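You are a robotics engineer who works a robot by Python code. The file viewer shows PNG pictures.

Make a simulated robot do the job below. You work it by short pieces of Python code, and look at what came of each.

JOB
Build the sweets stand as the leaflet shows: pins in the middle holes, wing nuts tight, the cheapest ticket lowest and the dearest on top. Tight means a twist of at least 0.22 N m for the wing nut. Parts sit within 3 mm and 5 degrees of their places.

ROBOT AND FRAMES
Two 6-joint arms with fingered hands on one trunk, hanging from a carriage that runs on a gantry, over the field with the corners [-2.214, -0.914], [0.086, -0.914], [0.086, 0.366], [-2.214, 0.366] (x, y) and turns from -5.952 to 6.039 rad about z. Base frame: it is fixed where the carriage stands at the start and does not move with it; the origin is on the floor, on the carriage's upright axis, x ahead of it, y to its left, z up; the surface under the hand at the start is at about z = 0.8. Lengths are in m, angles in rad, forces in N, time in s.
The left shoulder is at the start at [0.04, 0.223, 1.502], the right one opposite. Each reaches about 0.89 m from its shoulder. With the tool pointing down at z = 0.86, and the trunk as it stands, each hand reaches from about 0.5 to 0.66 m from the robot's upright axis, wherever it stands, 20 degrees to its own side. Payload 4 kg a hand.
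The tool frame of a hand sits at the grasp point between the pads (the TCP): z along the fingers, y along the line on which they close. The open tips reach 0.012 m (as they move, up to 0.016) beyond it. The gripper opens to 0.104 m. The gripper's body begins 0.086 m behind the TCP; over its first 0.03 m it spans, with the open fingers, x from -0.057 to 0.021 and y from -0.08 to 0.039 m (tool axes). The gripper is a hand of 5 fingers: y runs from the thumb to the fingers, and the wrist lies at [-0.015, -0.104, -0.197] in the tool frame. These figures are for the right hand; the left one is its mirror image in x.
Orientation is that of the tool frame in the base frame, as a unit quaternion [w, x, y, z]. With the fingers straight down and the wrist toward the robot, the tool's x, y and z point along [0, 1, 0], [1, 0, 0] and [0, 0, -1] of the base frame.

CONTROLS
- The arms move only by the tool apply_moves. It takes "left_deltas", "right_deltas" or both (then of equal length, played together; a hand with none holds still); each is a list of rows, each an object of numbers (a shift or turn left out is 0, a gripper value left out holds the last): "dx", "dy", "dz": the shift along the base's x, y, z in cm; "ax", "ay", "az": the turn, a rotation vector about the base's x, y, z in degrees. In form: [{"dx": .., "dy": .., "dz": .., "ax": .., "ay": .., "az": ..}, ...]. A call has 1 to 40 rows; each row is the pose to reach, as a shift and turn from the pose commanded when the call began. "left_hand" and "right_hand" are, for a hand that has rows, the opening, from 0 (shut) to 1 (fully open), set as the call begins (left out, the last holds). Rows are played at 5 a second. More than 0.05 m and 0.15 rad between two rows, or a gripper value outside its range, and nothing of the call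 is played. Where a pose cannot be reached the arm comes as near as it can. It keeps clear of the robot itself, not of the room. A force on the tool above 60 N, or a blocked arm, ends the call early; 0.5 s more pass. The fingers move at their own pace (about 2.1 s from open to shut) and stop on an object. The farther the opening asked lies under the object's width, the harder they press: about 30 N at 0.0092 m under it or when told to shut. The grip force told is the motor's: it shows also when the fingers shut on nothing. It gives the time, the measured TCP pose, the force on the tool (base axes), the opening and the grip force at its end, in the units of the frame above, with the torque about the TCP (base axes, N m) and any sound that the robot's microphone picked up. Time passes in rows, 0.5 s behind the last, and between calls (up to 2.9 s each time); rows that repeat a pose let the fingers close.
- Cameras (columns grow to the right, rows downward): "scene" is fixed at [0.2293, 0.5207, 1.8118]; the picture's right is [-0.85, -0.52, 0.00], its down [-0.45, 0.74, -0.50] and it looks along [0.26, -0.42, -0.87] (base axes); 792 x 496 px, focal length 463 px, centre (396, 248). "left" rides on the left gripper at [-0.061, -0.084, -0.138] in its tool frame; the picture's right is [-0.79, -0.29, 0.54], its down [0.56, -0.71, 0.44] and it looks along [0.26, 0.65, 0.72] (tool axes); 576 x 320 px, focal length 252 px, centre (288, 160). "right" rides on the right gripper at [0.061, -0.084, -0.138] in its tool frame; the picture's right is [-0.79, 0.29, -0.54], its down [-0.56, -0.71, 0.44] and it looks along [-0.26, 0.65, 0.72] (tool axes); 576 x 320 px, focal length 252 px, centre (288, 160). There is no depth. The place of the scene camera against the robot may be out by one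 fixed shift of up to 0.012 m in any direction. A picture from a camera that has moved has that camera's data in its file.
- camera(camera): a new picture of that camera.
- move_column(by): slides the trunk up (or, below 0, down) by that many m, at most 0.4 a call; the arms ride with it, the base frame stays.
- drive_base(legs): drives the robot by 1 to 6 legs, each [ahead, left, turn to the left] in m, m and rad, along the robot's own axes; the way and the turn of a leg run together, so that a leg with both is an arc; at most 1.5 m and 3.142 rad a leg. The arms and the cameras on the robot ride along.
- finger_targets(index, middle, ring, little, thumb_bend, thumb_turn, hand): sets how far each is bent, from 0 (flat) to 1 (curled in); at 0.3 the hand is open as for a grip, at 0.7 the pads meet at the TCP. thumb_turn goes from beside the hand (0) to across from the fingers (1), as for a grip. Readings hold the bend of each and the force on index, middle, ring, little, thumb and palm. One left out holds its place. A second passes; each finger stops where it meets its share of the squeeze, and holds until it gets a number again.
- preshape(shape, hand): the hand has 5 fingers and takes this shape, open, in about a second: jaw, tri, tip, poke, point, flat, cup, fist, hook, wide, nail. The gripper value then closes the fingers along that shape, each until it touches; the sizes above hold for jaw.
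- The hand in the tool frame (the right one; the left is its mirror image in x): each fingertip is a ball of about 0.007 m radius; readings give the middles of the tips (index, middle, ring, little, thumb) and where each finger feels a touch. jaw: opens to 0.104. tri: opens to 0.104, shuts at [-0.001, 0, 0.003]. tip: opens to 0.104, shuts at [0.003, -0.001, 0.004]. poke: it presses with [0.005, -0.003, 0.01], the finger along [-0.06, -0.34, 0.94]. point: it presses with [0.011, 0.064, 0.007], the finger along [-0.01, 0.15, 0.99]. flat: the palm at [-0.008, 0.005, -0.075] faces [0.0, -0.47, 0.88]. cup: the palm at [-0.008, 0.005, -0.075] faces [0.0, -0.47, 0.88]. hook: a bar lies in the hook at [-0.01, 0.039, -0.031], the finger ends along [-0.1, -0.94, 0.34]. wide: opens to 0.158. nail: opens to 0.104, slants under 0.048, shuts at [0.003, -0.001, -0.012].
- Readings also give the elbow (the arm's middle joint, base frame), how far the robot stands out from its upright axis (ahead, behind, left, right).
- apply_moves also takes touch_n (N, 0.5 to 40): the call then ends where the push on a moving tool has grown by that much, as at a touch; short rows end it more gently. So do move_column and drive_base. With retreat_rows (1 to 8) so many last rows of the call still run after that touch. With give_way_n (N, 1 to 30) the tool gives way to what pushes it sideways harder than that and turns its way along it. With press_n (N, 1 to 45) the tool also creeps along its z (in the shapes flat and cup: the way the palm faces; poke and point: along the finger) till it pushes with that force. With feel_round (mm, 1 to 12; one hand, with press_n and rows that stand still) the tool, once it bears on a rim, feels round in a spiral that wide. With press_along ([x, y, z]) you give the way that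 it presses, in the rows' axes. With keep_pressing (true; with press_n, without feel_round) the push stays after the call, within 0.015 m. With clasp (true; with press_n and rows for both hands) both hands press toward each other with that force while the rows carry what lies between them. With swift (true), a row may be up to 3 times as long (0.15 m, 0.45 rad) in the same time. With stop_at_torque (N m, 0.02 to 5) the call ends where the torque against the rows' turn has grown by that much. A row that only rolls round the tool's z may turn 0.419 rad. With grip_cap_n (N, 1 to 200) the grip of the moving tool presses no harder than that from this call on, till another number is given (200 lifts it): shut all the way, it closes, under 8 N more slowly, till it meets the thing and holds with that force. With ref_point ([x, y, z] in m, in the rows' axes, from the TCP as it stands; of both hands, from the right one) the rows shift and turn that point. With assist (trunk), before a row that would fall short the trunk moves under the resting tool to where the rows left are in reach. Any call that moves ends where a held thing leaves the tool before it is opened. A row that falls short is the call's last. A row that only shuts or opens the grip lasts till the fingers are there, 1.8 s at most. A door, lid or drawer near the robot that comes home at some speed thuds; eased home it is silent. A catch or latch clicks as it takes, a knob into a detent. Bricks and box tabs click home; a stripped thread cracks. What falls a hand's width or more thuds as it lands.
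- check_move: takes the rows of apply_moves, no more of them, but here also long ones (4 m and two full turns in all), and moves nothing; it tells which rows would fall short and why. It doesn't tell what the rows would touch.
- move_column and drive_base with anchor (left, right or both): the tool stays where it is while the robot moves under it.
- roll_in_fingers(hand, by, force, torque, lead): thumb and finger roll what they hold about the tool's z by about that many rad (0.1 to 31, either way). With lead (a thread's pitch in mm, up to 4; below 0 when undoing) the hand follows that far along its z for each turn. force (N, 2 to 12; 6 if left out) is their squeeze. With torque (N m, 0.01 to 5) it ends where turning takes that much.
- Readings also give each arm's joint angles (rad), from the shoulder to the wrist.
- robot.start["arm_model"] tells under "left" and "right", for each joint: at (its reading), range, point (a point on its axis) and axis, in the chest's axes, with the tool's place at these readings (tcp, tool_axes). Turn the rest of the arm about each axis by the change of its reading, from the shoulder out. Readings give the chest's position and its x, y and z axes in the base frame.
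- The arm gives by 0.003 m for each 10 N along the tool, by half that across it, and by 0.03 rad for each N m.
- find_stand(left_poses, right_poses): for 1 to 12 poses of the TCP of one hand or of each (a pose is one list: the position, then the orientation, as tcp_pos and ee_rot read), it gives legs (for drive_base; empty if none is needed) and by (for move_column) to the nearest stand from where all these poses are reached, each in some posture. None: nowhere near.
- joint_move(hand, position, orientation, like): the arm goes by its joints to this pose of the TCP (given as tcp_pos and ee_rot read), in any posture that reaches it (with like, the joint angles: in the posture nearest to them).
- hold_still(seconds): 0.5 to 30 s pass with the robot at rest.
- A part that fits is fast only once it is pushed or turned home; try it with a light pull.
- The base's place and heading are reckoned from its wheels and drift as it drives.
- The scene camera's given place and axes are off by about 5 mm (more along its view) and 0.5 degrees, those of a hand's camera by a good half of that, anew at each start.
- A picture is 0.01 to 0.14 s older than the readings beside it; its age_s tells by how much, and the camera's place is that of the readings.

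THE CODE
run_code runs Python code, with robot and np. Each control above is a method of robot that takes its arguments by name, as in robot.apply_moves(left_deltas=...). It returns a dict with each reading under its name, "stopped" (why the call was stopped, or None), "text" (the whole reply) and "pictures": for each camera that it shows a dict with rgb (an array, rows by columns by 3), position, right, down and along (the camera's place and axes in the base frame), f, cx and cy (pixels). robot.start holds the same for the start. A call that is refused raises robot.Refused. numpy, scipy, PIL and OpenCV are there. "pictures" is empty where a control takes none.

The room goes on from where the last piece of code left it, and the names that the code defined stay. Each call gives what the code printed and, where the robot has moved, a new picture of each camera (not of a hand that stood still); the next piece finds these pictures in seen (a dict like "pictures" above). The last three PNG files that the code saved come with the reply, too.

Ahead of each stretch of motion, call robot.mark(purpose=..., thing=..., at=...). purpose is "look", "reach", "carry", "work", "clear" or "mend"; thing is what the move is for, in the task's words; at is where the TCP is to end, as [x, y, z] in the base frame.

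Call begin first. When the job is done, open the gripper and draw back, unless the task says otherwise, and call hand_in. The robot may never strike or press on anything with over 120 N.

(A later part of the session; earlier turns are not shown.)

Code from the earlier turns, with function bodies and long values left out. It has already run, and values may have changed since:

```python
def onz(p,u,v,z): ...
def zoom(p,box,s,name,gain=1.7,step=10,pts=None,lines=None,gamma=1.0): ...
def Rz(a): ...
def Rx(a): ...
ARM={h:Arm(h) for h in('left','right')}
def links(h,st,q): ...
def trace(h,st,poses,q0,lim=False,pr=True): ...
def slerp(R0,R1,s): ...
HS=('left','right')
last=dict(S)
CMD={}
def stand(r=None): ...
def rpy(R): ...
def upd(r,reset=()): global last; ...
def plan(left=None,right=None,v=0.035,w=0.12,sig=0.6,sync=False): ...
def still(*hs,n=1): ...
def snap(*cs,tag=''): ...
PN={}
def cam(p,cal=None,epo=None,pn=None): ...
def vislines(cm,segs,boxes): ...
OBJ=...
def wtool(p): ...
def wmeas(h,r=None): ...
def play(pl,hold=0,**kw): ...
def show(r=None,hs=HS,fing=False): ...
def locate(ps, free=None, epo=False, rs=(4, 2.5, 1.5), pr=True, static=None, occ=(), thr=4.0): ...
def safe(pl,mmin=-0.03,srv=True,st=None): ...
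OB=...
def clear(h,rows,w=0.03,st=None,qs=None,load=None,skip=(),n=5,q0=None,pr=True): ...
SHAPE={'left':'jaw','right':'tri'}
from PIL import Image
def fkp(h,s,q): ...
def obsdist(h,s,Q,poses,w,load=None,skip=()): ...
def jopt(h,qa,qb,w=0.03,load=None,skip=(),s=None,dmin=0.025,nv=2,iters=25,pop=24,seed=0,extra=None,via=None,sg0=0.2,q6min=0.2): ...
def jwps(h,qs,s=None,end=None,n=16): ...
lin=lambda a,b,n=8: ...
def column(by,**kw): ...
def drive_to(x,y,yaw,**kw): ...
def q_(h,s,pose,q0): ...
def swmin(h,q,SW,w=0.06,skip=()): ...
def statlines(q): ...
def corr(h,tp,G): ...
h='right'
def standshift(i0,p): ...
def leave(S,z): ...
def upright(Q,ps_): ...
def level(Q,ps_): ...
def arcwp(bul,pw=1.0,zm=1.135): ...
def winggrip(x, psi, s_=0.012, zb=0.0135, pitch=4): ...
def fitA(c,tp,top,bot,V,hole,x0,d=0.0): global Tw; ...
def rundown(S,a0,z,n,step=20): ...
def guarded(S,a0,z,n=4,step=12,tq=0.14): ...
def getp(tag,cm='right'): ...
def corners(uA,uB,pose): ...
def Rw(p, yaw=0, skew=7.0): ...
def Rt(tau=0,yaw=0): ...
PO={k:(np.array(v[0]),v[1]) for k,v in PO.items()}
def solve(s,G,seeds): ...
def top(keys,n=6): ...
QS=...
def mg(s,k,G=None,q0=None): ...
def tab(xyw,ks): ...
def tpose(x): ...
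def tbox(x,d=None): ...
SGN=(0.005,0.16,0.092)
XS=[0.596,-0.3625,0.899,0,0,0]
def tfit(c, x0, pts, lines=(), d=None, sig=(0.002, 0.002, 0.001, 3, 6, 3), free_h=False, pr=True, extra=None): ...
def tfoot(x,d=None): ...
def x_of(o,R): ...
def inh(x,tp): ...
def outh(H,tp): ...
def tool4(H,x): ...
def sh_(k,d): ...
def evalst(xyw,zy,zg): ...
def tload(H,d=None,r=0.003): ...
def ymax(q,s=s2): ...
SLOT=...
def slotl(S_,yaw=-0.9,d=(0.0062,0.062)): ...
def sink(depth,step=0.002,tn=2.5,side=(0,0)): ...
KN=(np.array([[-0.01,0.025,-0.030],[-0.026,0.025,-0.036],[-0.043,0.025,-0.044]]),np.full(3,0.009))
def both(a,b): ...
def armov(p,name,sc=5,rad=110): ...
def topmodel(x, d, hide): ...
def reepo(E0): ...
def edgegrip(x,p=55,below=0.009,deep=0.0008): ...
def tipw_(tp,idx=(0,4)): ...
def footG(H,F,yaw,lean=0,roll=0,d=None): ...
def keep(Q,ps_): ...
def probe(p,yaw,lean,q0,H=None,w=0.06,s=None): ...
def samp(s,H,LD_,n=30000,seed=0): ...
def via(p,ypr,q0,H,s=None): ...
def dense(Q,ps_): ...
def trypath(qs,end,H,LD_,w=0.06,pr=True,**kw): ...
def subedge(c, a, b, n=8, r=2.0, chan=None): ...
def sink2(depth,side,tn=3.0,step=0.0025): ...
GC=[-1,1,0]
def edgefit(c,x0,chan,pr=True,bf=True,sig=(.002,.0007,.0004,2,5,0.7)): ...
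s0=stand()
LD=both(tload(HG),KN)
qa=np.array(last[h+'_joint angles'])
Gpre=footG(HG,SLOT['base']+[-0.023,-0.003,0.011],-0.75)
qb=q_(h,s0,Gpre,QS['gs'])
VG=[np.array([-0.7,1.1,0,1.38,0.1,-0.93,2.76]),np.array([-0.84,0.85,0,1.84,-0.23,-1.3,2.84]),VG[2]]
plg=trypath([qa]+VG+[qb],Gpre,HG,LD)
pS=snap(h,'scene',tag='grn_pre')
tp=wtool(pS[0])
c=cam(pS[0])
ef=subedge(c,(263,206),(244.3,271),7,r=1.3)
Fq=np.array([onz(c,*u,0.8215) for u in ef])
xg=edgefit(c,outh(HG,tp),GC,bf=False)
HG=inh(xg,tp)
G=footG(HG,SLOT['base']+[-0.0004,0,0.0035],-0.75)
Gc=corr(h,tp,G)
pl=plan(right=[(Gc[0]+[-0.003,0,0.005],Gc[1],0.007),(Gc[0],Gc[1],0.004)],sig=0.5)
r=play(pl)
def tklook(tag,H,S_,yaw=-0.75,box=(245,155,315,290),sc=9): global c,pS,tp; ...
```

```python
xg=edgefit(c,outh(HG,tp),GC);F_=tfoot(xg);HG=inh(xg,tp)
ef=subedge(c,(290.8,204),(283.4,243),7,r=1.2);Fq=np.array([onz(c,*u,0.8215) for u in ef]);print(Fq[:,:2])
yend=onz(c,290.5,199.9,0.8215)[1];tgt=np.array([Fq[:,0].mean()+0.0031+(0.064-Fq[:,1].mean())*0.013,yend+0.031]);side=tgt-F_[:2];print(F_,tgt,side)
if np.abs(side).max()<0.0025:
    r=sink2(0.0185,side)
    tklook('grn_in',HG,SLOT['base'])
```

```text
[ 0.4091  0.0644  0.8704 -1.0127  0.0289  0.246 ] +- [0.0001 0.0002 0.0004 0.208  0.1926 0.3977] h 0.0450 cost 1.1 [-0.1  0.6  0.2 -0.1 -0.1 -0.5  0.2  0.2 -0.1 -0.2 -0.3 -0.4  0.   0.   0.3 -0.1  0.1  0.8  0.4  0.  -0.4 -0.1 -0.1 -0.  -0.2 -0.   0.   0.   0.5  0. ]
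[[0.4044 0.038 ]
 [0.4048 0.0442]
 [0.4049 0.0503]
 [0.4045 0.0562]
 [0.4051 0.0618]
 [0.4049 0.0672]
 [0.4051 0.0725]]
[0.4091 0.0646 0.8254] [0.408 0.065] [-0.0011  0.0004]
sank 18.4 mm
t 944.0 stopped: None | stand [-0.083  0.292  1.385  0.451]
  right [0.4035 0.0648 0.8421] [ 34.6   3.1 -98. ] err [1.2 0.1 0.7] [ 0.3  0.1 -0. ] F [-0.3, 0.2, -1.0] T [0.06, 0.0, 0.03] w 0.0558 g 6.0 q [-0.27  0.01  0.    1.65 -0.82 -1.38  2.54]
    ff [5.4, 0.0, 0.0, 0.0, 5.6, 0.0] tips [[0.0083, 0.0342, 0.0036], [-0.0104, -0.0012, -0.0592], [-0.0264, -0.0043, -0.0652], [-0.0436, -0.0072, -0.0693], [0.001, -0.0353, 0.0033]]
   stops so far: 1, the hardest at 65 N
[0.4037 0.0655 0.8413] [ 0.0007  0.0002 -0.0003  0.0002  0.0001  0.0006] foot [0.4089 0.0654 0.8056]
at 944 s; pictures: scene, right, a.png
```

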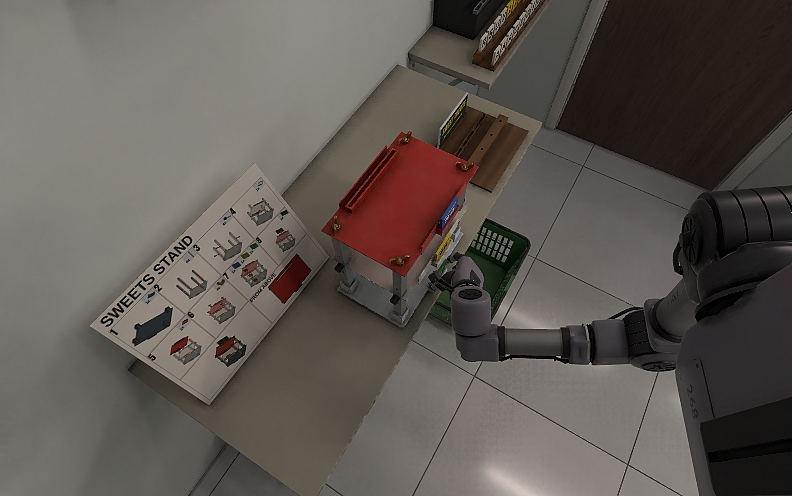

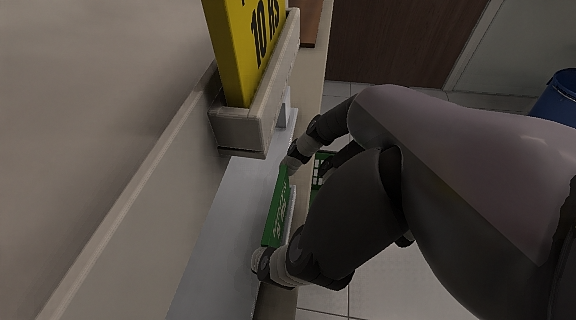

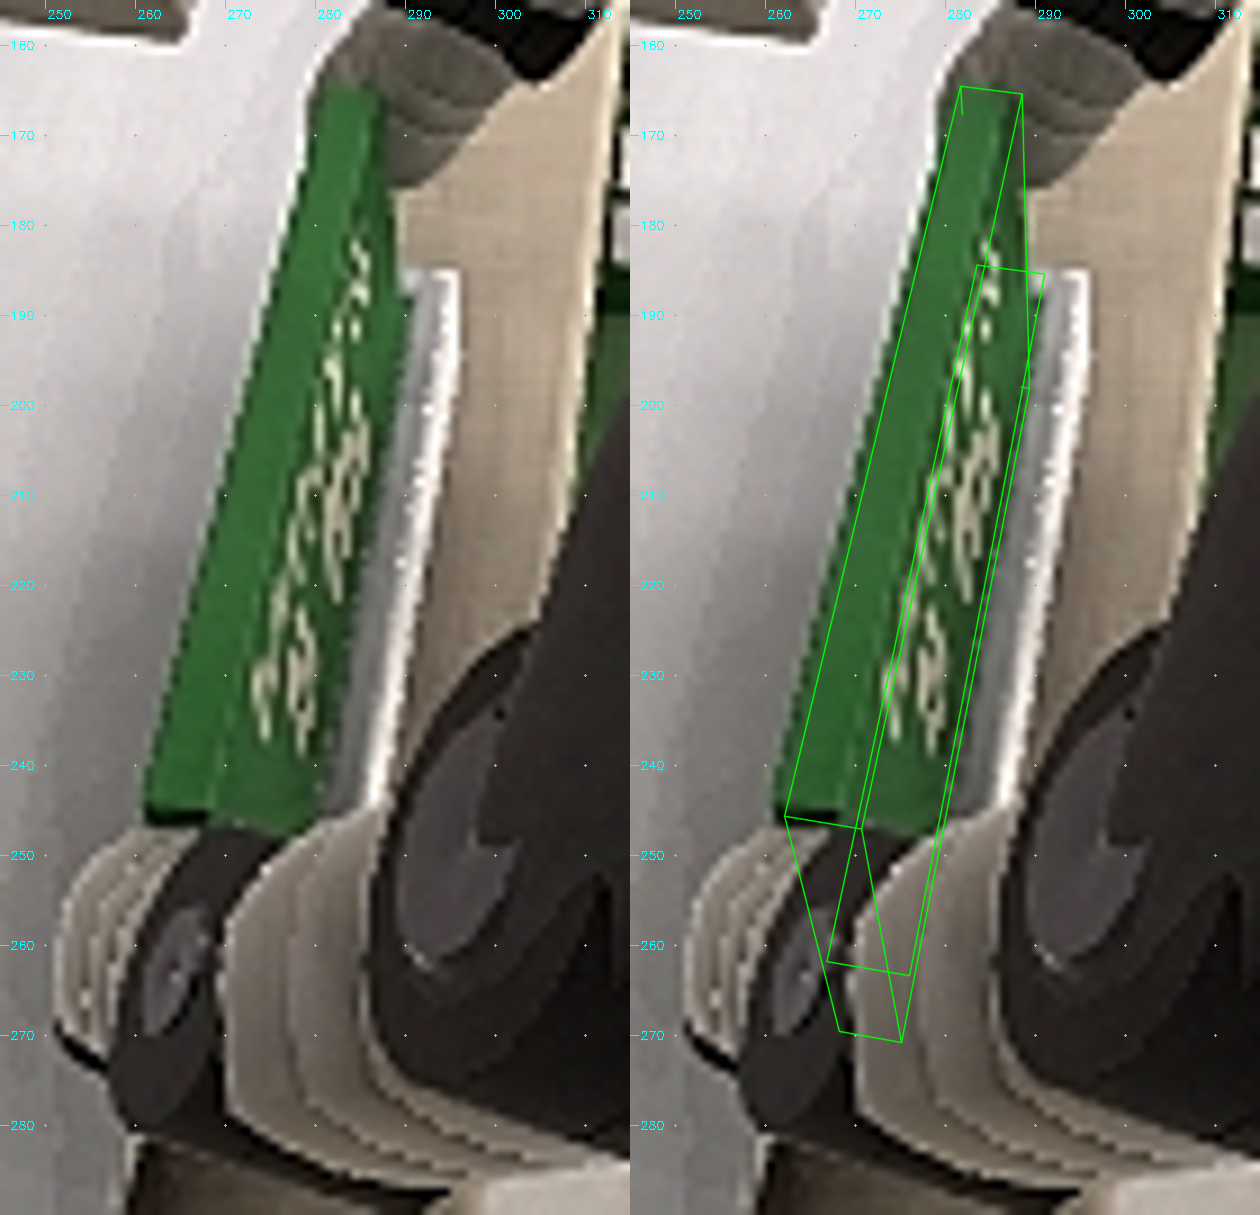

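```python
OB['tkG']=(np.array([0.4082,0.064,0.829]),np.array([.0025,.03,.0225]),Rz(-0.75))
p0,R0=CMD[h];out=(p0+[-0.042,-0.002,0.012],R0)
rows=[CMD[h]]*2+[(p0+[-0.002,0,0.0005],R0),(p0+[-0.010,0,0.002],R0),(p0+[-0.026,-0.001,0.006],R0),out]
safe({h:rows});clear(h,rows[3:],0.076,load=KN,n=3)
robot.mark(purpose='clear',thing='ticket MINTS 5',at=[float(x) for x in out[0]])
r=play({h:rows},right_hand=0.076/0.104);show(r,hs=[h],fing=True)
pS=snap(h,'scene',tag='grn_done');locate(pS[:1],rs=(3,2,1.5),static=['B','SHs','S-1-1','S1-1']);c=cam(pS[0]);standshift(372,pS[1])
zoom(c,(160,130,290,290),7,'a.png',step=20,gain=1.8,lines=vislines(c,*tbox([0.4082,0.0645,0.8055+0.045,-0.75,0,0]))+slotl(SLOT['base'],-0.75))
PO['sp']=(np.array([0.596,-0.3615,0.891]),Rt(0));PO['ss']=(np.array([0.578,0.062,1.165]),Rt(0))
ZS=(1.30,1.335,1.385,1.42,1.5,1.56,1.61)
print('      ',' '.join('%5.2f'%z_ for z_ in ZS));QS['sp']=[-0.1,1.0,0,1.2,0.8,-0.7,0.3];QS['ss']=[0.4,0.2,0,1.8,-0.1,-1.5,0.4]
for xyw in ([-0.083,0.14,25.9],[-0.083,0.10,25.9],[-0.11,0.12,25.9],[-0.06,0.17,25.9]):tab(xyw,['sp','ss'])
```

```text
right 6 rows m 0.15 |q6| 1.38 dq 0.05 end [-0.37 -0.05  0.    1.76 -0.88 -1.38  2.54]
  clear right tkG-hand24 8mm@0; baseH-hand24 16mm@0; base-hand24 30mm@0
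t 946.7 stopped: None | stand [-0.083  0.292  1.385  0.451]
  right [0.3594 0.0622 0.8549] [ 34.6   3.1 -98. ] err [-0.9 -0.5  1.5] [ 0.3  0.1 -0. ] F [-0.1, 0.2, 0.3] T [0.01, 0.0, 0.02] w 0.0775 g 0.1 q [-0.39 -0.04  0.    1.78 -0.87 -1.38  2.53]
    ff [0.1, 0.0, 0.1, 0.0, 0.1, 0.1] tips [[0.0102, 0.0441, 0.005], [-0.0091, -0.0042, -0.0476], [-0.0255, -0.0072, -0.0547], [-0.0419, -0.0096, -0.062], [-0.0007, -0.046, 0.0035]]
   stops so far: 1, the hardest at 65 N
epo [ 0.0033  0.0018 -0.0047] r/B:47(0.27) r/S1-1:4(0.58) r/S-1-1:21(0.27)
base NL [0.3 0.4]  base FL [-0.2  0.1]  base hold [-0.2  0.6]  top NL [ 0.5 -0.8]  top FL [ 0.7 -0.5]  top NR [-0.  -3.7]  leaflet [-0.1 -0. ]
        1.30  1.33  1.39  1.42  1.50  1.56  1.61
[-0.083, 0.14, 25.9]
    sp  0.44  0.52  0.47  0.33 -0.49 -0.67 -0.80 [-0.18  1.13  0.    1.22  1.09 -0.62  0.2 ]
    ss -0.07  0.00  0.12  0.20  0.34  0.33  0.32 [ 0.39  0.14  0.    1.79 -0.13 -1.59  0.4 ]
[-0.083, 0.1, 25.9]
    sp  0.49  0.55  0.55  0.47 -0.32 -0.55 -0.72 [-0.2   1.1   0.    1.34  0.92 -0.65  0.38]
    ss -0.02  0.04  0.15  0.22  0.22  0.22  0.22 [ 0.58  0.02  0.    1.8  -0.25 -1.77  0.32]
[-0.11, 0.12, 25.9]
    sp  0.63  0.55  0.39  0.22 -0.52 -0.68 -0.83 [-0.05  1.13  0.    1.24  1.03 -0.74  0.22]
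    ss  0.02  0.08  0.19  0.27  0.31  0.30  0.29 [ 0.48  0.11  0.    1.66 -0.16 -1.54  0.39]
[-0.06, 0.17, 25.9]
    sp -0.31  0.38  0.46  0.34 -0.52 -0.65 -0.74 [-0.13  1.05  0.    1.05  1.2  -0.56 -0.05]
    ss -0.14 -0.07  0.06  0.15  0.38  0.40  0.38 [ 0.21  0.2   0.    1.82 -0.08 -1.45  0.46]
at 947 s; pictures: scene, right, a.png
```

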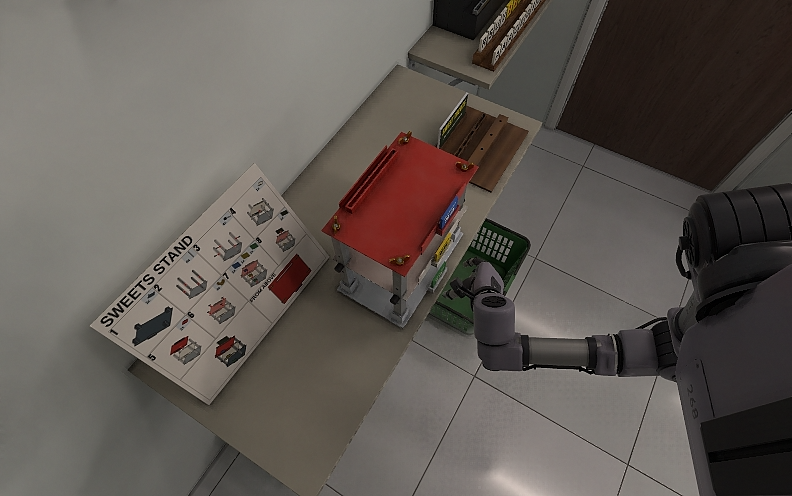

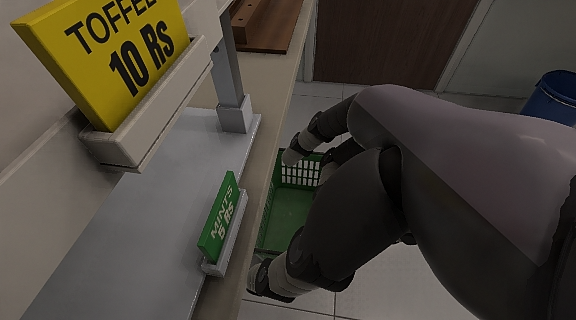

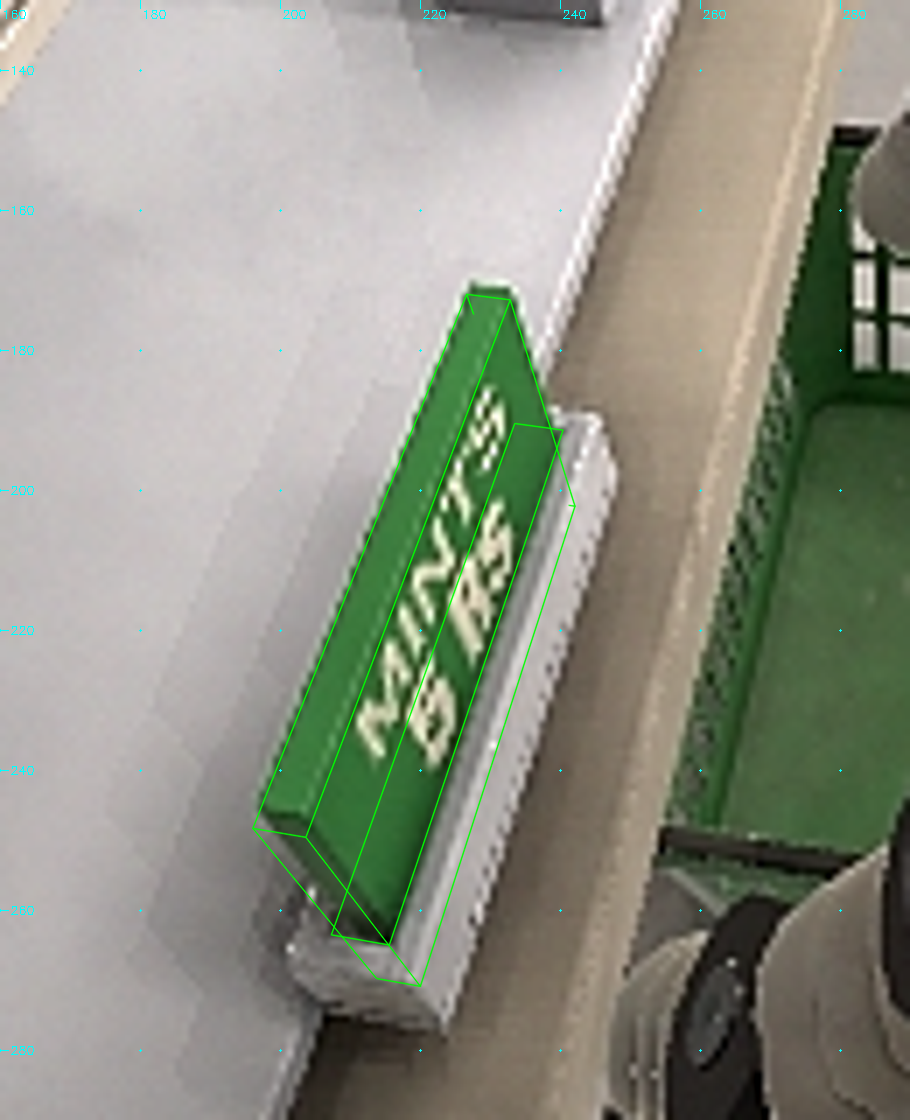

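```python
s0=stand();s1=[-0.095,0.13,s0[2],s0[3]];qr=last[h+'_joint angles']
d1,d2=swmin(h,qr,lin(s0,s1,12),0.077),swmin('left',last['left_joint angles'],lin(s0,s1,6),0.066);print(d1,d2)
SHAPE[h]='tri';print(obsdist(h,s1,[qr],[fkp(h,s1,qr)],0.104));SHAPE[h]='tip'
if min(d1,d2)>0.025:
    robot.mark(purpose='reach',thing='sign',at=[0.596,-0.3615,0.891])
    r=drive_to(s1[0],s1[1],s1[3])
    if not r['stopped']:
        r=upd(robot.preshape(shape='tri',hand=h));SHAPE[h]='tri'
        pS=snap(h,'scene',tag='to_sign');locate(pS[:1],epo=True,rs=(9,5,2.5,1.5))
        for h_ in HS:CMD[h_]=wmeas(h_)
        show();c=cam(pS[0]);zoom(c,(0,0,400,320),3.5,'a.png',step=50,gain=1.8,lines=statlines(pS[0]))
```

```text
0.035177546634708394 0.09171997807135261
[0.0579]
t 948.6 stopped: None | stand [-0.096  0.129  1.384  0.453]
  left [0.3757 0.5701 1.0157] [-23.8  49.9  93.6] err [0. 0. 0.] [0. 0. 0.] F [0.0, -0.4, -0.7] T [-0.02, 0.0, -0.02] w 0.0657 g 0.1 q [ 0.58  0.01  0.    1.46  0.3  -1.79  1.57]
  right [ 0.3489 -0.0991  0.8551] [ 34.4   3.1 -97.8] err [0. 0. 0.] [0. 0. 0.] F [-0.5, -0.8, 0.2] T [0.02, 0.01, 0.02] w 0.0776 g 0.0 q [-0.39 -0.04  0.    1.78 -0.87 -1.38  2.53]
   stops so far: 1, the hardest at 65 N
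epo [0.0043 0.0022 0.0006] r/TR:48(0.38) r/B:57(0.20) r/S-1-1:23(0.25) r/SHs:21(0.07) r/SG:31(0.17)
t 949.5 stopped: None | stand [-0.096  0.128  1.384  0.453]
  left [0.3737 0.57   1.0167] [-23.8  49.9  93.9] err [0. 0. 0.] [0. 0. 0.] F [-0.1, -0.4, 0.2] T [-0.03, 0.01, -0.03] w 0.0657 g 0.1 q [ 0.58  0.01  0.    1.46  0.3  -1.79  1.57]
  right [ 0.3484 -0.1013  0.8552] [ 34.4   3.1 -97.5] err [0. 0. 0.] [0. 0. 0.] F [-0.4, -0.1, 0.1] T [0.02, -0.01, 0.03] w 0.0967 g 0.1 q [-0.39 -0.04  0.    1.78 -0.87 -1.38  2.53]
   stops so far: 1, the hardest at 65 N
at 950 s; pictures: scene, right, left, a.png
```

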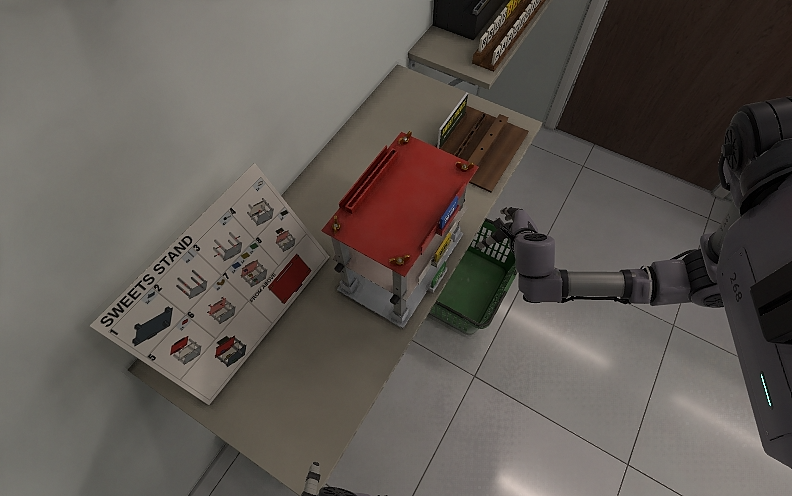

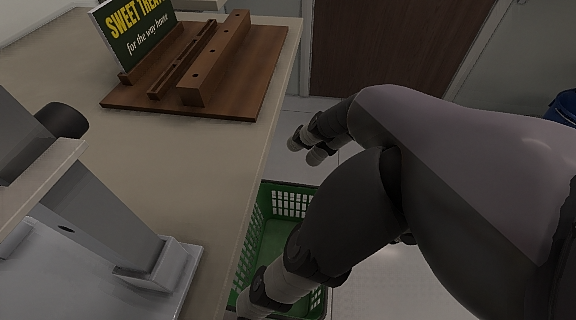

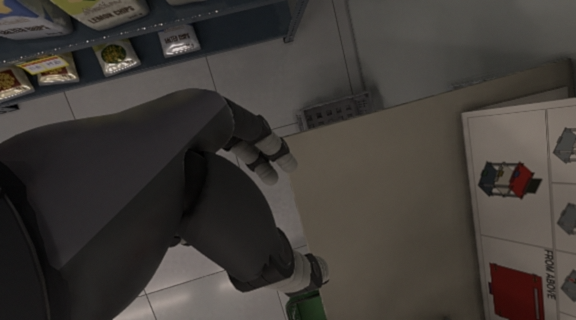

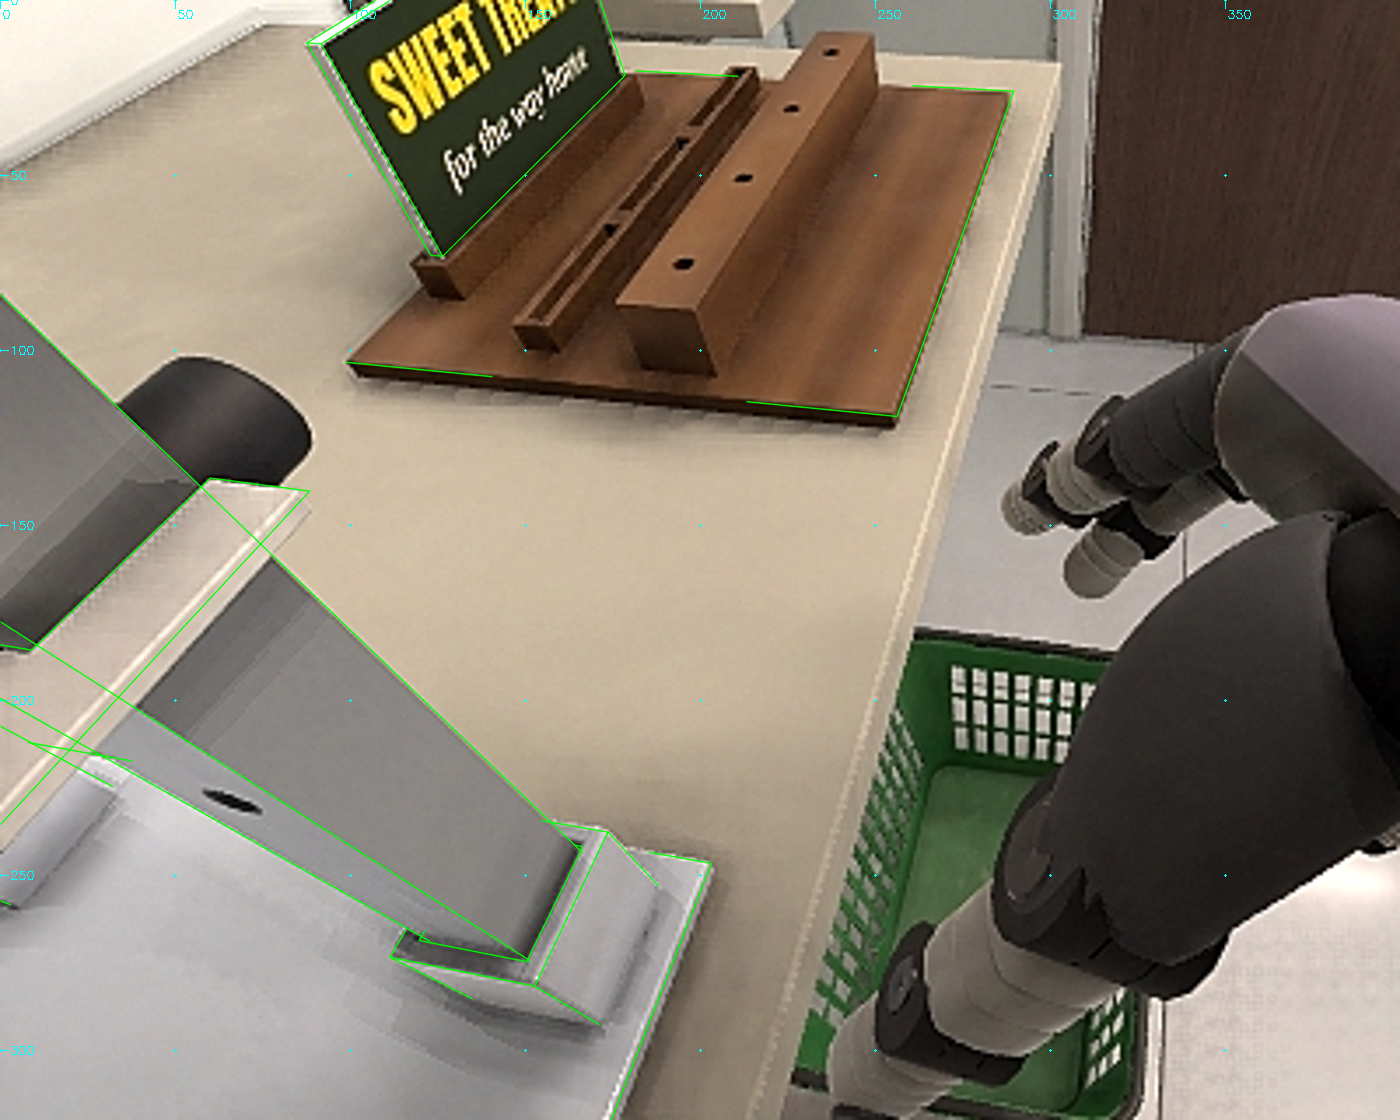

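```python
s0=stand();RS=Rt(1,3.5)
GS=(np.array([XS[0]+0.0005,XS[1]+0.001,XS[2]-0.013+0.0036]),RS);hovS=(GS[0]+[-0.002,0,0.042],RS)
qa=np.array(last[h+'_joint angles']);qb=q_(h,s0,hovS,QS['sp']);print(np.round(qb,2),np.round(q_(h,s0,GS,qb),2))
qs=jopt(h,qa,qb,0.08,dmin=0.035,iters=22,q6min=0.3)
pl=trypath(qs,hovS,None,None,w=0.08,v=0.04,w_=0) if False else plan(right=jwps(h,qs,end=hovS,n=20),v=0.04,w=0.125,sig=0.7)
safe(pl);clear(h,pl[h][:8],0.1);clear(h,pl[h][8:],0.05)
for p_,R_ in [x[:2] for x in pl[h][::2]]:print(p_,rpy(R_))
```

```text
[-0.08  1.07  0.    1.17  1.11 -0.64  0.05] [ 0.06  0.95  0.    0.99  1.09 -0.65 -0.14]
  jopt right cost 0.79 len 0.42 rot 2.38 slack 0.002 margin 0.16
  right 23 rows m 0.16 |q6| 0.64 dq 0.24 end [-0.08  1.07  0.    1.17  1.11 -0.64  0.05]
  clear right table-hand24 56mm@0; sock-1-1-hand24 59mm@0; post-1-1-hand24 62mm@0; base-hand24 67mm@0; redTl-hand40 75mm@0
  clear right sign-hand0 32mm@14; redT-hand40 39mm@7; post-1-1-hand40 40mm@7; nutNR-hand40 42mm@7; redT-arm21 53mm@7
[ 0.3481 -0.1025  0.8559] [ 34.2   2.6 -96.9]
[ 0.3448 -0.1167  0.8653] [ 30.8  -3.5 -89.2]
[ 0.343  -0.1338  0.8782] [ 24.5 -11.2 -78. ]
[ 0.3438 -0.1497  0.891 ] [ 16.3 -17.7 -65.9]
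[ 0.3488 -0.1655  0.9028] [  6.3 -22.1 -52.6]
[ 0.3631 -0.1827  0.9125] [ -4.8 -23.5 -38.4]
[ 0.3978 -0.206   0.919 ] [-15.2 -20.6 -24.4]
[ 0.4592 -0.242   0.9281] [-21.3 -13.1 -14.6]
[ 0.5223 -0.2858  0.9487] [-20.8  -4.5 -11. ]
[ 0.5697 -0.3281  0.9654] [-13.    3.3  -6.7]
[ 0.5897 -0.3531  0.9441] [-2.7  1.9  1.3]
[ 0.5945 -0.3615  0.9316] [-0.  -1.   3.5]
at 952 s; pictures: scene
```

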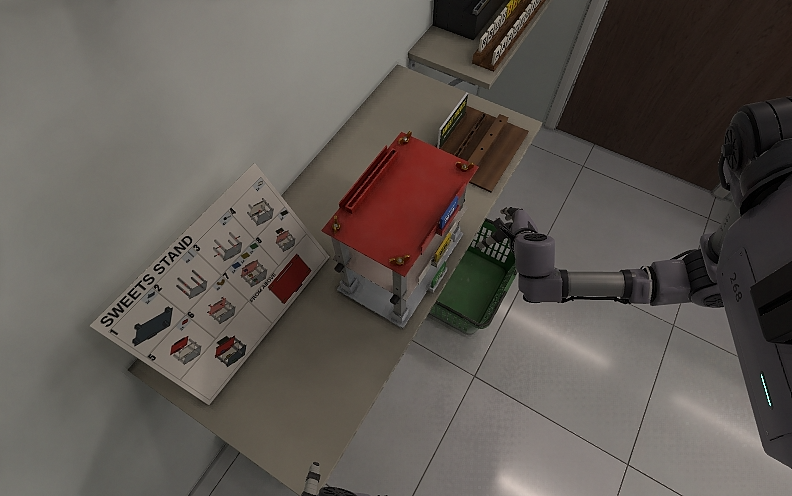

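```python
plj=pl;R0=CMD[h][1]
for a,b_ in (((0.37,-0.2,0.89),(0.47,-0.31,0.935)),((0.37,-0.19,0.885),(0.49,-0.31,0.935))):
  for f1,f2 in ((0.5,0.85),(0.6,0.9),(0.4,0.8)):
    for rl in (0,-8):
        p_=plan(right=[(np.array(a),Rx(rl)@slerp(R0,RS,f1)),(np.array(b_),Rx(rl)@slerp(R0,RS,f2)),(hovS[0]+[-0.015,0.003,0.005],RS),hovS],v=0.04,w=0.125,sig=0.8)
        q_s=np.array(trace(h,s0,p_[h],qa,pr=False));err=max(np.linalg.norm(links(h,s0,q)['tcp']-r_[0]) for q,r_ in zip(q_s,p_[h]))
        print(a,f1,f2,rl,len(q_s),'m %.2f q6 %.2f dq %.2f err %.3f'%(min(ARM[h].margin(q) for q in q_s),np.abs(q_s[:,5]).min(),np.abs(np.diff(q_s,axis=0)).max(),err),'d %.0f'%(1000*clear(h,p_[h],0.06,qs=q_s,pr=False)))
```

```text
(0.37, -0.2, 0.89) 0.5 0.85 0 20 m 0.02 q6 0.03 dq 0.72 err 0.035 d 25
(0.37, -0.2, 0.89) 0.5 0.85 -8 20 m 0.08 q6 0.26 dq 1.24 err 0.033 d 26
(0.37, -0.2, 0.89) 0.6 0.9 0 20 m 0.16 q6 0.05 dq 0.67 err 0.036 d 26
(0.37, -0.2, 0.89) 0.6 0.9 -8 21 m 0.01 q6 0.19 dq 1.38 err 0.036 d 25
(0.37, -0.2, 0.89) 0.4 0.8 0 19 m 0.09 q6 0.11 dq 1.79 err 0.037 d 25
(0.37, -0.2, 0.89) 0.4 0.8 -8 19 m 0.16 q6 0.32 dq 1.10 err 0.030 d 27
(0.37, -0.19, 0.885) 0.5 0.85 0 19 m 0.06 q6 0.15 dq 1.57 err 0.023 d 26
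(0.37, -0.19, 0.885) 0.5 0.85 -8 20 m 0.10 q6 0.23 dq 1.56 err 0.018 d 25
(0.37, -0.19, 0.885) 0.6 0.9 0 20 m 0.06 q6 0.04 dq 0.69 err 0.025 d 25
(0.37, -0.19, 0.885) 0.6 0.9 -8 20 m 0.08 q6 0.31 dq 1.05 err 0.021 d 26
(0.37, -0.19, 0.885) 0.4 0.8 0 19 m 0.16 q6 0.21 dq 1.15 err 0.024 d 25
(0.37, -0.19, 0.885) 0.4 0.8 -8 19 m 0.15 q6 0.32 dq 1.18 err 0.016 d 26
at 952 s; pictures: none, as the robot has not moved
```

```python
r=play(plj,right_hand=0.022/0.104);show(r,hs=[h],fing=True)
pS=snap(h,'scene',tag='sign_hov');locate(pS[:1],rs=(5,3,2,1.5),static=['TR','SG']);tp=wtool(pS[0]);c=cam(pS[0]);print(tp[0],PN.get(pS[0]['i']))
zoom(c,(100,100,420,320),4.3,'a.png',step=20,gain=2.2,lines=statlines(pS[0]))
```

```text
t 958.8 stopped: None | stand [-0.096  0.128  1.384  0.453]
  right [ 0.595  -0.36    0.9304] [ 0.1 -0.8  3.4] err [ 0.5  1.5 -1.2] [ 0.1  0.2 -0.1] F [-0.4, 0.5, 0.8] T [-0.01, -0.03, 0.0] w 0.0225 g 0.1 q [-0.12  1.09  0.    1.19  1.11 -0.62  0.07]
    ff [0.1, 0.0, 0.0, 0.1, 0.0, 0.0] tips [[0.0068, 0.0175, 0.004], [-0.0099, 0.018, 0.0041], [-0.0255, -0.0072, -0.0547], [-0.0419, -0.0096, -0.062], [0.0002, -0.0189, 0.0027]]
   stops so far: 1, the hardest at 65 N
epo [0.0043 0.0022 0.0006] r/TR:14(0.17) r/SG:13(0.58)
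[ 0.5949 -0.3591  0.9294] [-0.0005 -0.0006 -0.0007 -0.0015  0.0002  0.0003]
at 959 s; pictures: scene, right, a.png
```

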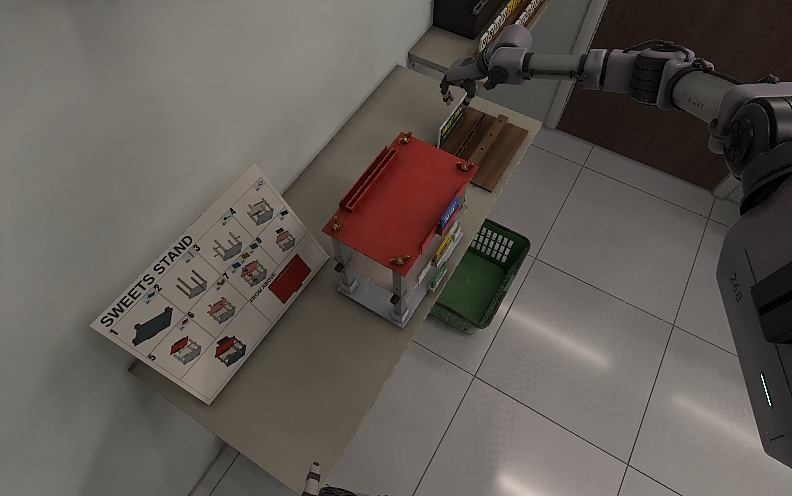

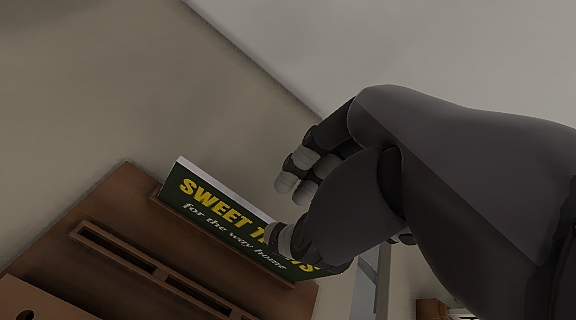

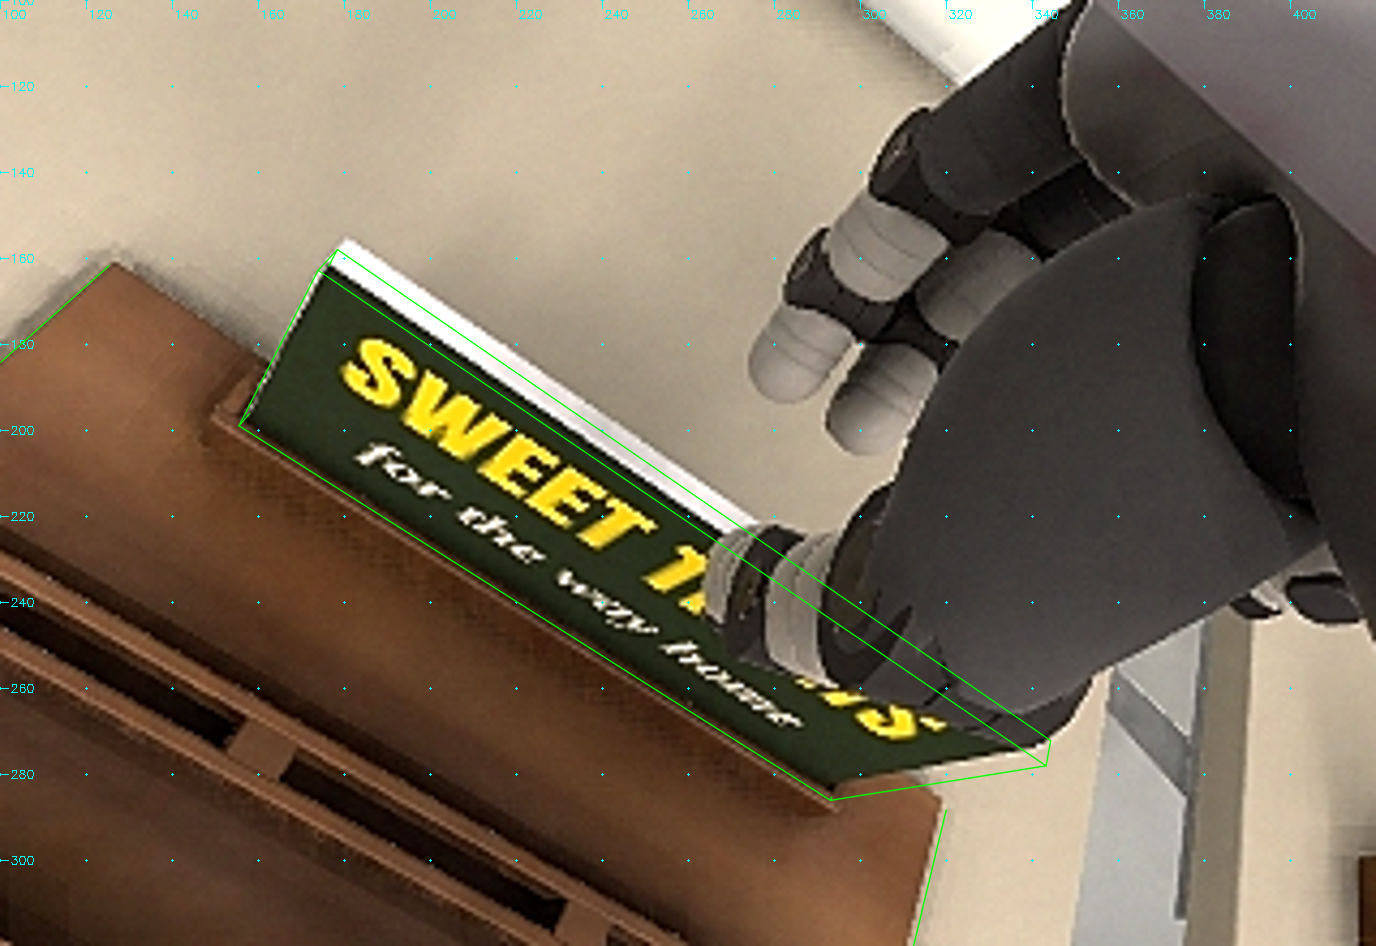

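```python
for nm,u,z_ in (('sign LB',(180.5,155.5),0.899),('sign LF',(176.3,161),0.899),('sign back edge',(275,221),0.899),('tray LB',(126.5,161),0.8082),('tray RB',(318.7,285.5),0.8082),('pocket LF',(149,196),0.826),('pocket RF',(294.3,288.3),0.826)):print(nm,onz(c,*u,z_))
GS=(np.array([0.5983,-0.3610,0.8896]),RS);Gc=corr(h,tp,GS)
pl=plan(right=[(Gc[0]+[0,0,0.014],Gc[1],0.016),(Gc[0],Gc[1],0.008)],sig=0.5)
safe(pl);clear(h,pl[h],0.022,n=3)
r=play(pl);show(r,hs=[h],fing=True)
pS=snap(h,'scene',tag='sign_down');locate(pS[:1],rs=(5,3,2,1.5),static=['TR']);tp=wtool(pS[0]);c=cam(pS[0]);print(tp[0],PN.get(pS[0]['i']),tipw_(tp,(0,1,4)))
zoom(c,(130,80,400,300),5,'a.png',step=20,gain=2.2,lines=statlines(pS[0]))
```

```text
sign LB [ 0.601  -0.2823  0.899 ]
sign LF [ 0.5957 -0.2828  0.899 ]
sign back edge [ 0.601  -0.3673  0.899 ]
tray LB [ 0.6154 -0.2376  0.8082]
tray RB [ 0.6162 -0.4846  0.8082]
pocket LF [ 0.5923 -0.2767  0.826 ]
pocket RF [ 0.5919 -0.444   0.826 ]
  right 6 rows m 0.69 |q6| 0.64 dq 0.07 end [ 0.07  0.95  0.    0.99  1.1  -0.65 -0.15]
  clear right sign-hand24 5mm@4; tkwall-hand24 64mm@5; tray-hand24 73mm@5
t 960.3 stopped: None | stand [-0.095  0.128  1.384  0.453]
  right [ 0.5978 -0.3615  0.8914] [-0.2 -1.   3.8] err [-0.1  1.9 -0.4] [-0.1  0.2  0.2] F [0.4, -0.1, 0.0] T [0.0, 0.01, -0.01] w 0.0225 g 0.1 q [ 0.04  0.96  0.    1.    1.1  -0.64 -0.14]
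    ff [0.0, 0.0, 0.1, 0.0, 0.0, 0.0] tips [[0.0068, 0.0175, 0.004], [-0.0099, 0.018, 0.0041], [-0.0255, -0.0072, -0.0547], [-0.0419, -0.0096, -0.062], [0.0002, -0.0189, 0.0027]]
   stops so far: 1, the hardest at 65 N
epo [0.0043 0.0022 0.0006] r/TR:14(0.10)
[ 0.5986 -0.3619  0.8905] [-0.     -0.0009 -0.0003 -0.0007  0.     -0.    ] [array([ 0.6157, -0.354 ,  0.8868]), array([ 0.6173, -0.3706,  0.8868]), array([ 0.5798, -0.363 ,  0.8874])]
at 960 s; pictures: scene, right, a.png
```

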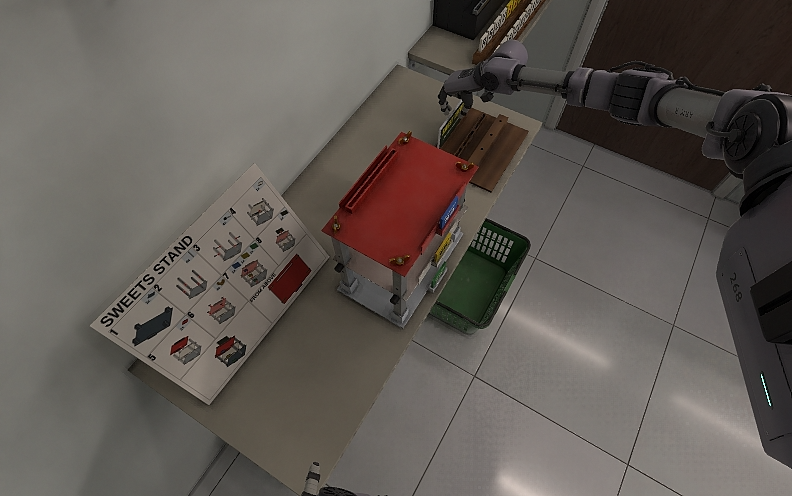

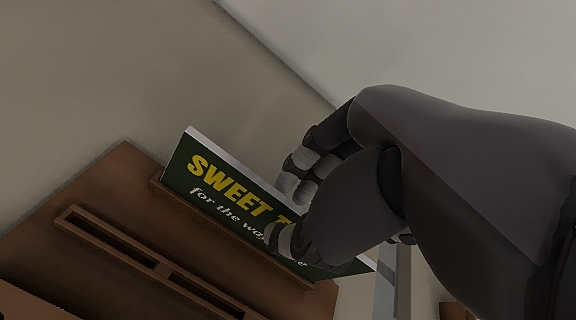

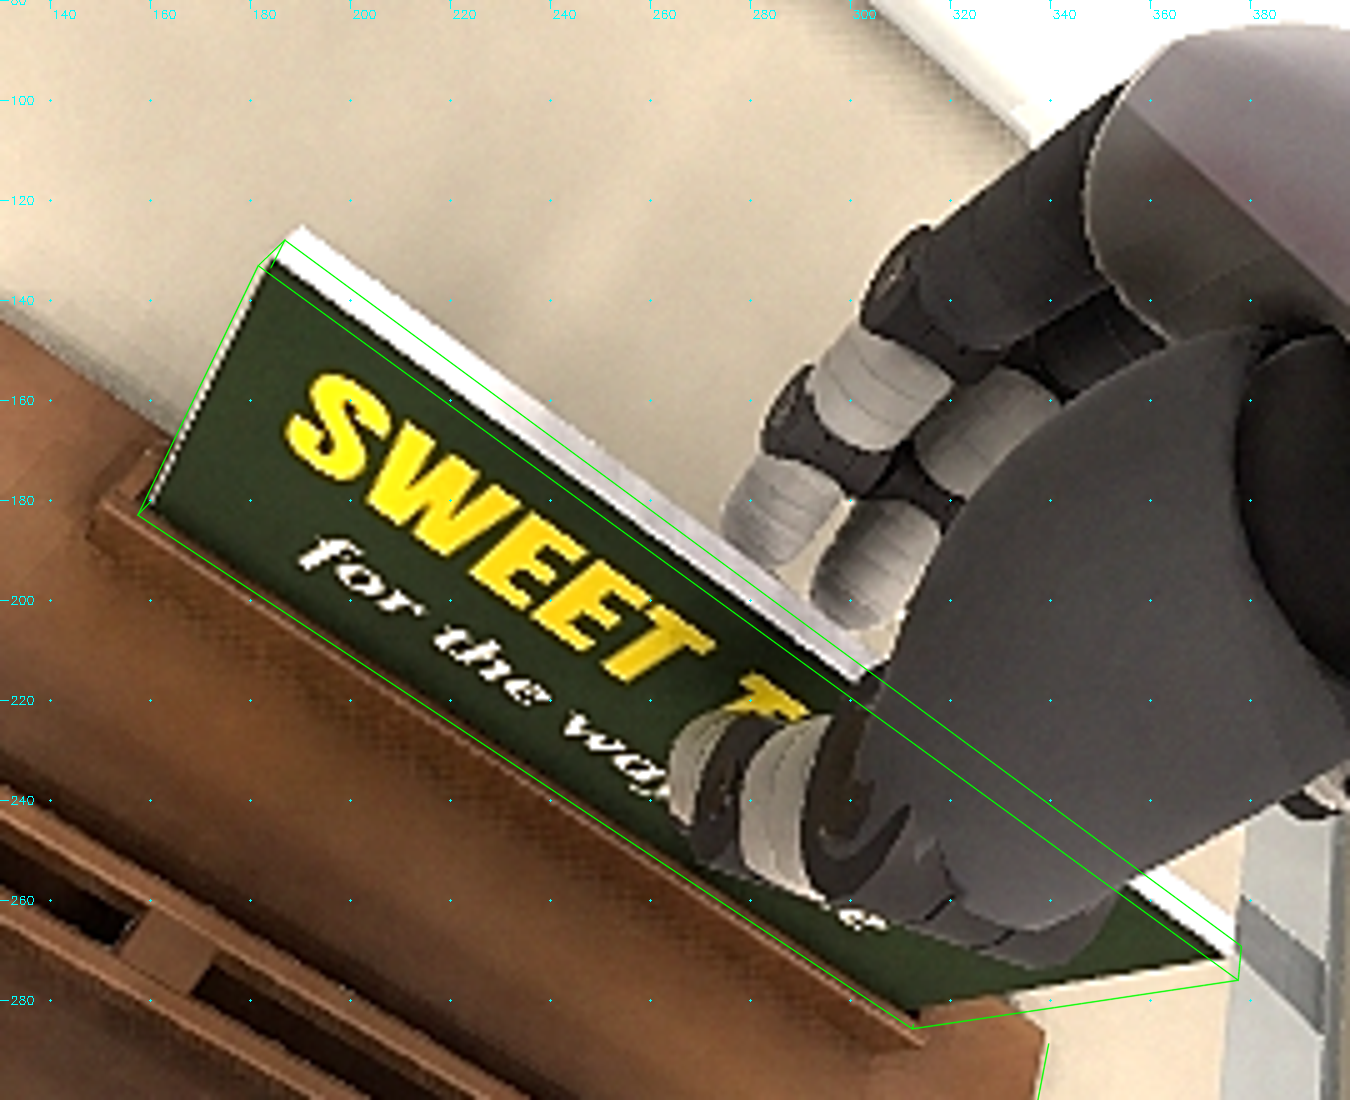

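```python
for nm,u,z_ in (('sign LB',(190.5,125),0.899),('sign LF',(184.6,131.3),0.899),('sign RF',(375.3,271.6),0.899)):print(nm,onz(c,*u,z_))
r=play(still(h,n=5),right_hand=0.0,grip_cap_n=11);show(r,hs=[h],fing=True);print(r.get('right_touch'))
pSs=snap(h,'scene',tag='sign_shut');OBJ['SG'][3]=pSs[1]['i'];locate(pSs[:1],rs=(5,3,2,1.5),static=['TR'],pr=False);tp0=wtool(pSs[0])
OB.pop('sign');s0=stand();s1=[s0[0],s0[1],1.61,s0[3]];print(swmin(h,last[h+'_joint angles'],lin(s0,s1,8),0.005))
ff=r['right_finger forces']
if min(ff[0],ff[1])>1.5 and ff[4]>6:
    robot.mark(purpose='carry',thing='sign',at=[0.578,0.062,1.152])
    r=column(float(1.61-s0[2]));show(r,hs=[h],fing=True)
    pS=snap(h,'scene',tag='sign_up');locate(pS[:1],rs=(4,2,1.5),static=['TR','TT']);tp=wtool(pS[0]);c=cam(pS[0])
    HS_=inh([0.5983,-0.3622,0.899,0,0,0],tp0)
    zoom(c,(130,100,400,300),5,'a.png',step=20,gain=2.2,lines=vislines(c,*tbox(outh(HS_,tp),SGN)))
```

```text
sign LB [ 0.6017 -0.2827  0.899 ]
sign LF [ 0.5957 -0.2829  0.899 ]
sign RF [ 0.5954 -0.4399  0.899 ]
t 962.7 stopped: None | stand [-0.096  0.128  1.384  0.453]
  right [ 0.5979 -0.3615  0.8915] [-0.2 -1.1  3.8] err [-0.   1.9 -0.3] [-0.1  0.   0.1] F [-0.7, -1.2, -0.5] T [0.02, -0.01, -0.03] w 0.0014 g 11.1 q [ 0.04  0.96  0.    1.    1.1  -0.64 -0.14]
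    ff [7.3, 3.5, 0.0, 0.1, 10.7, 0.1] tips [[0.0061, 0.0055, 0.0034], [-0.0099, 0.0057, 0.0035], [-0.0275, -0.0067, -0.0645], [-0.0419, -0.008, -0.0684], [-0.0001, -0.0101, 0.0034]]
   stops so far: 1, the hardest at 65 N
[[0.0064, 0.0015, 0.0038], [-0.0109, 0.001, 0.0031], None, None, [-0.0003, -0.0049, 0.0022]]
0.06587825774437377
t 966.0 stopped: None | stand [-0.096  0.129  1.609  0.453]
  left [0.3739 0.5708 1.2417] [-23.7  49.9  94. ] err [ 0.2  0.8 -0.7] [-0.   0.1 -0. ] F [-1.3, 1.0, -0.2] T [0.05, 0.01, 0.01] w 0.0657 g 0.0 q [ 0.58  0.01  0.    1.46  0.3  -1.79  1.57]
  right [ 0.5983 -0.3633  1.1154] [-0.2 -1.1  3.8] err [ 0.4  0.1 -2.1] [-0.1  0.   0.2] F [0.3, 0.2, -0.4] T [-0.01, 0.0, -0.01] w 0.0011 g 10.9 q [ 0.04  0.96  0.    1.    1.11 -0.64 -0.14]
   stops so far: 1, the hardest at 65 N
t 966.0 stopped: None | stand [-0.096  0.129  1.609  0.453]
  right [ 0.5983 -0.3633  1.1154] [-0.2 -1.1  3.8] err [ 0.4  0.1 -2.1] [-0.1  0.   0.2] F [0.3, 0.2, -0.4] T [-0.01, 0.0, -0.01] w 0.0011 g 10.9 q [ 0.04  0.96  0.    1.    1.11 -0.64 -0.14]
    ff [6.5, 4.2, 0.1, 0.0, 10.7, 0.0] tips [[0.0061, 0.0055, 0.0034], [-0.0099, 0.0057, 0.0035], [-0.0269, -0.0049, -0.0645], [-0.0433, -0.0078, -0.0708], [-0.0001, -0.0101, 0.0034]]
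   stops so far: 1, the hardest at 65 N
epo [0.0043 0.0022 0.0006] r/TR:7(0.08)
at 966 s; pictures: scene, right, left, a.png
```

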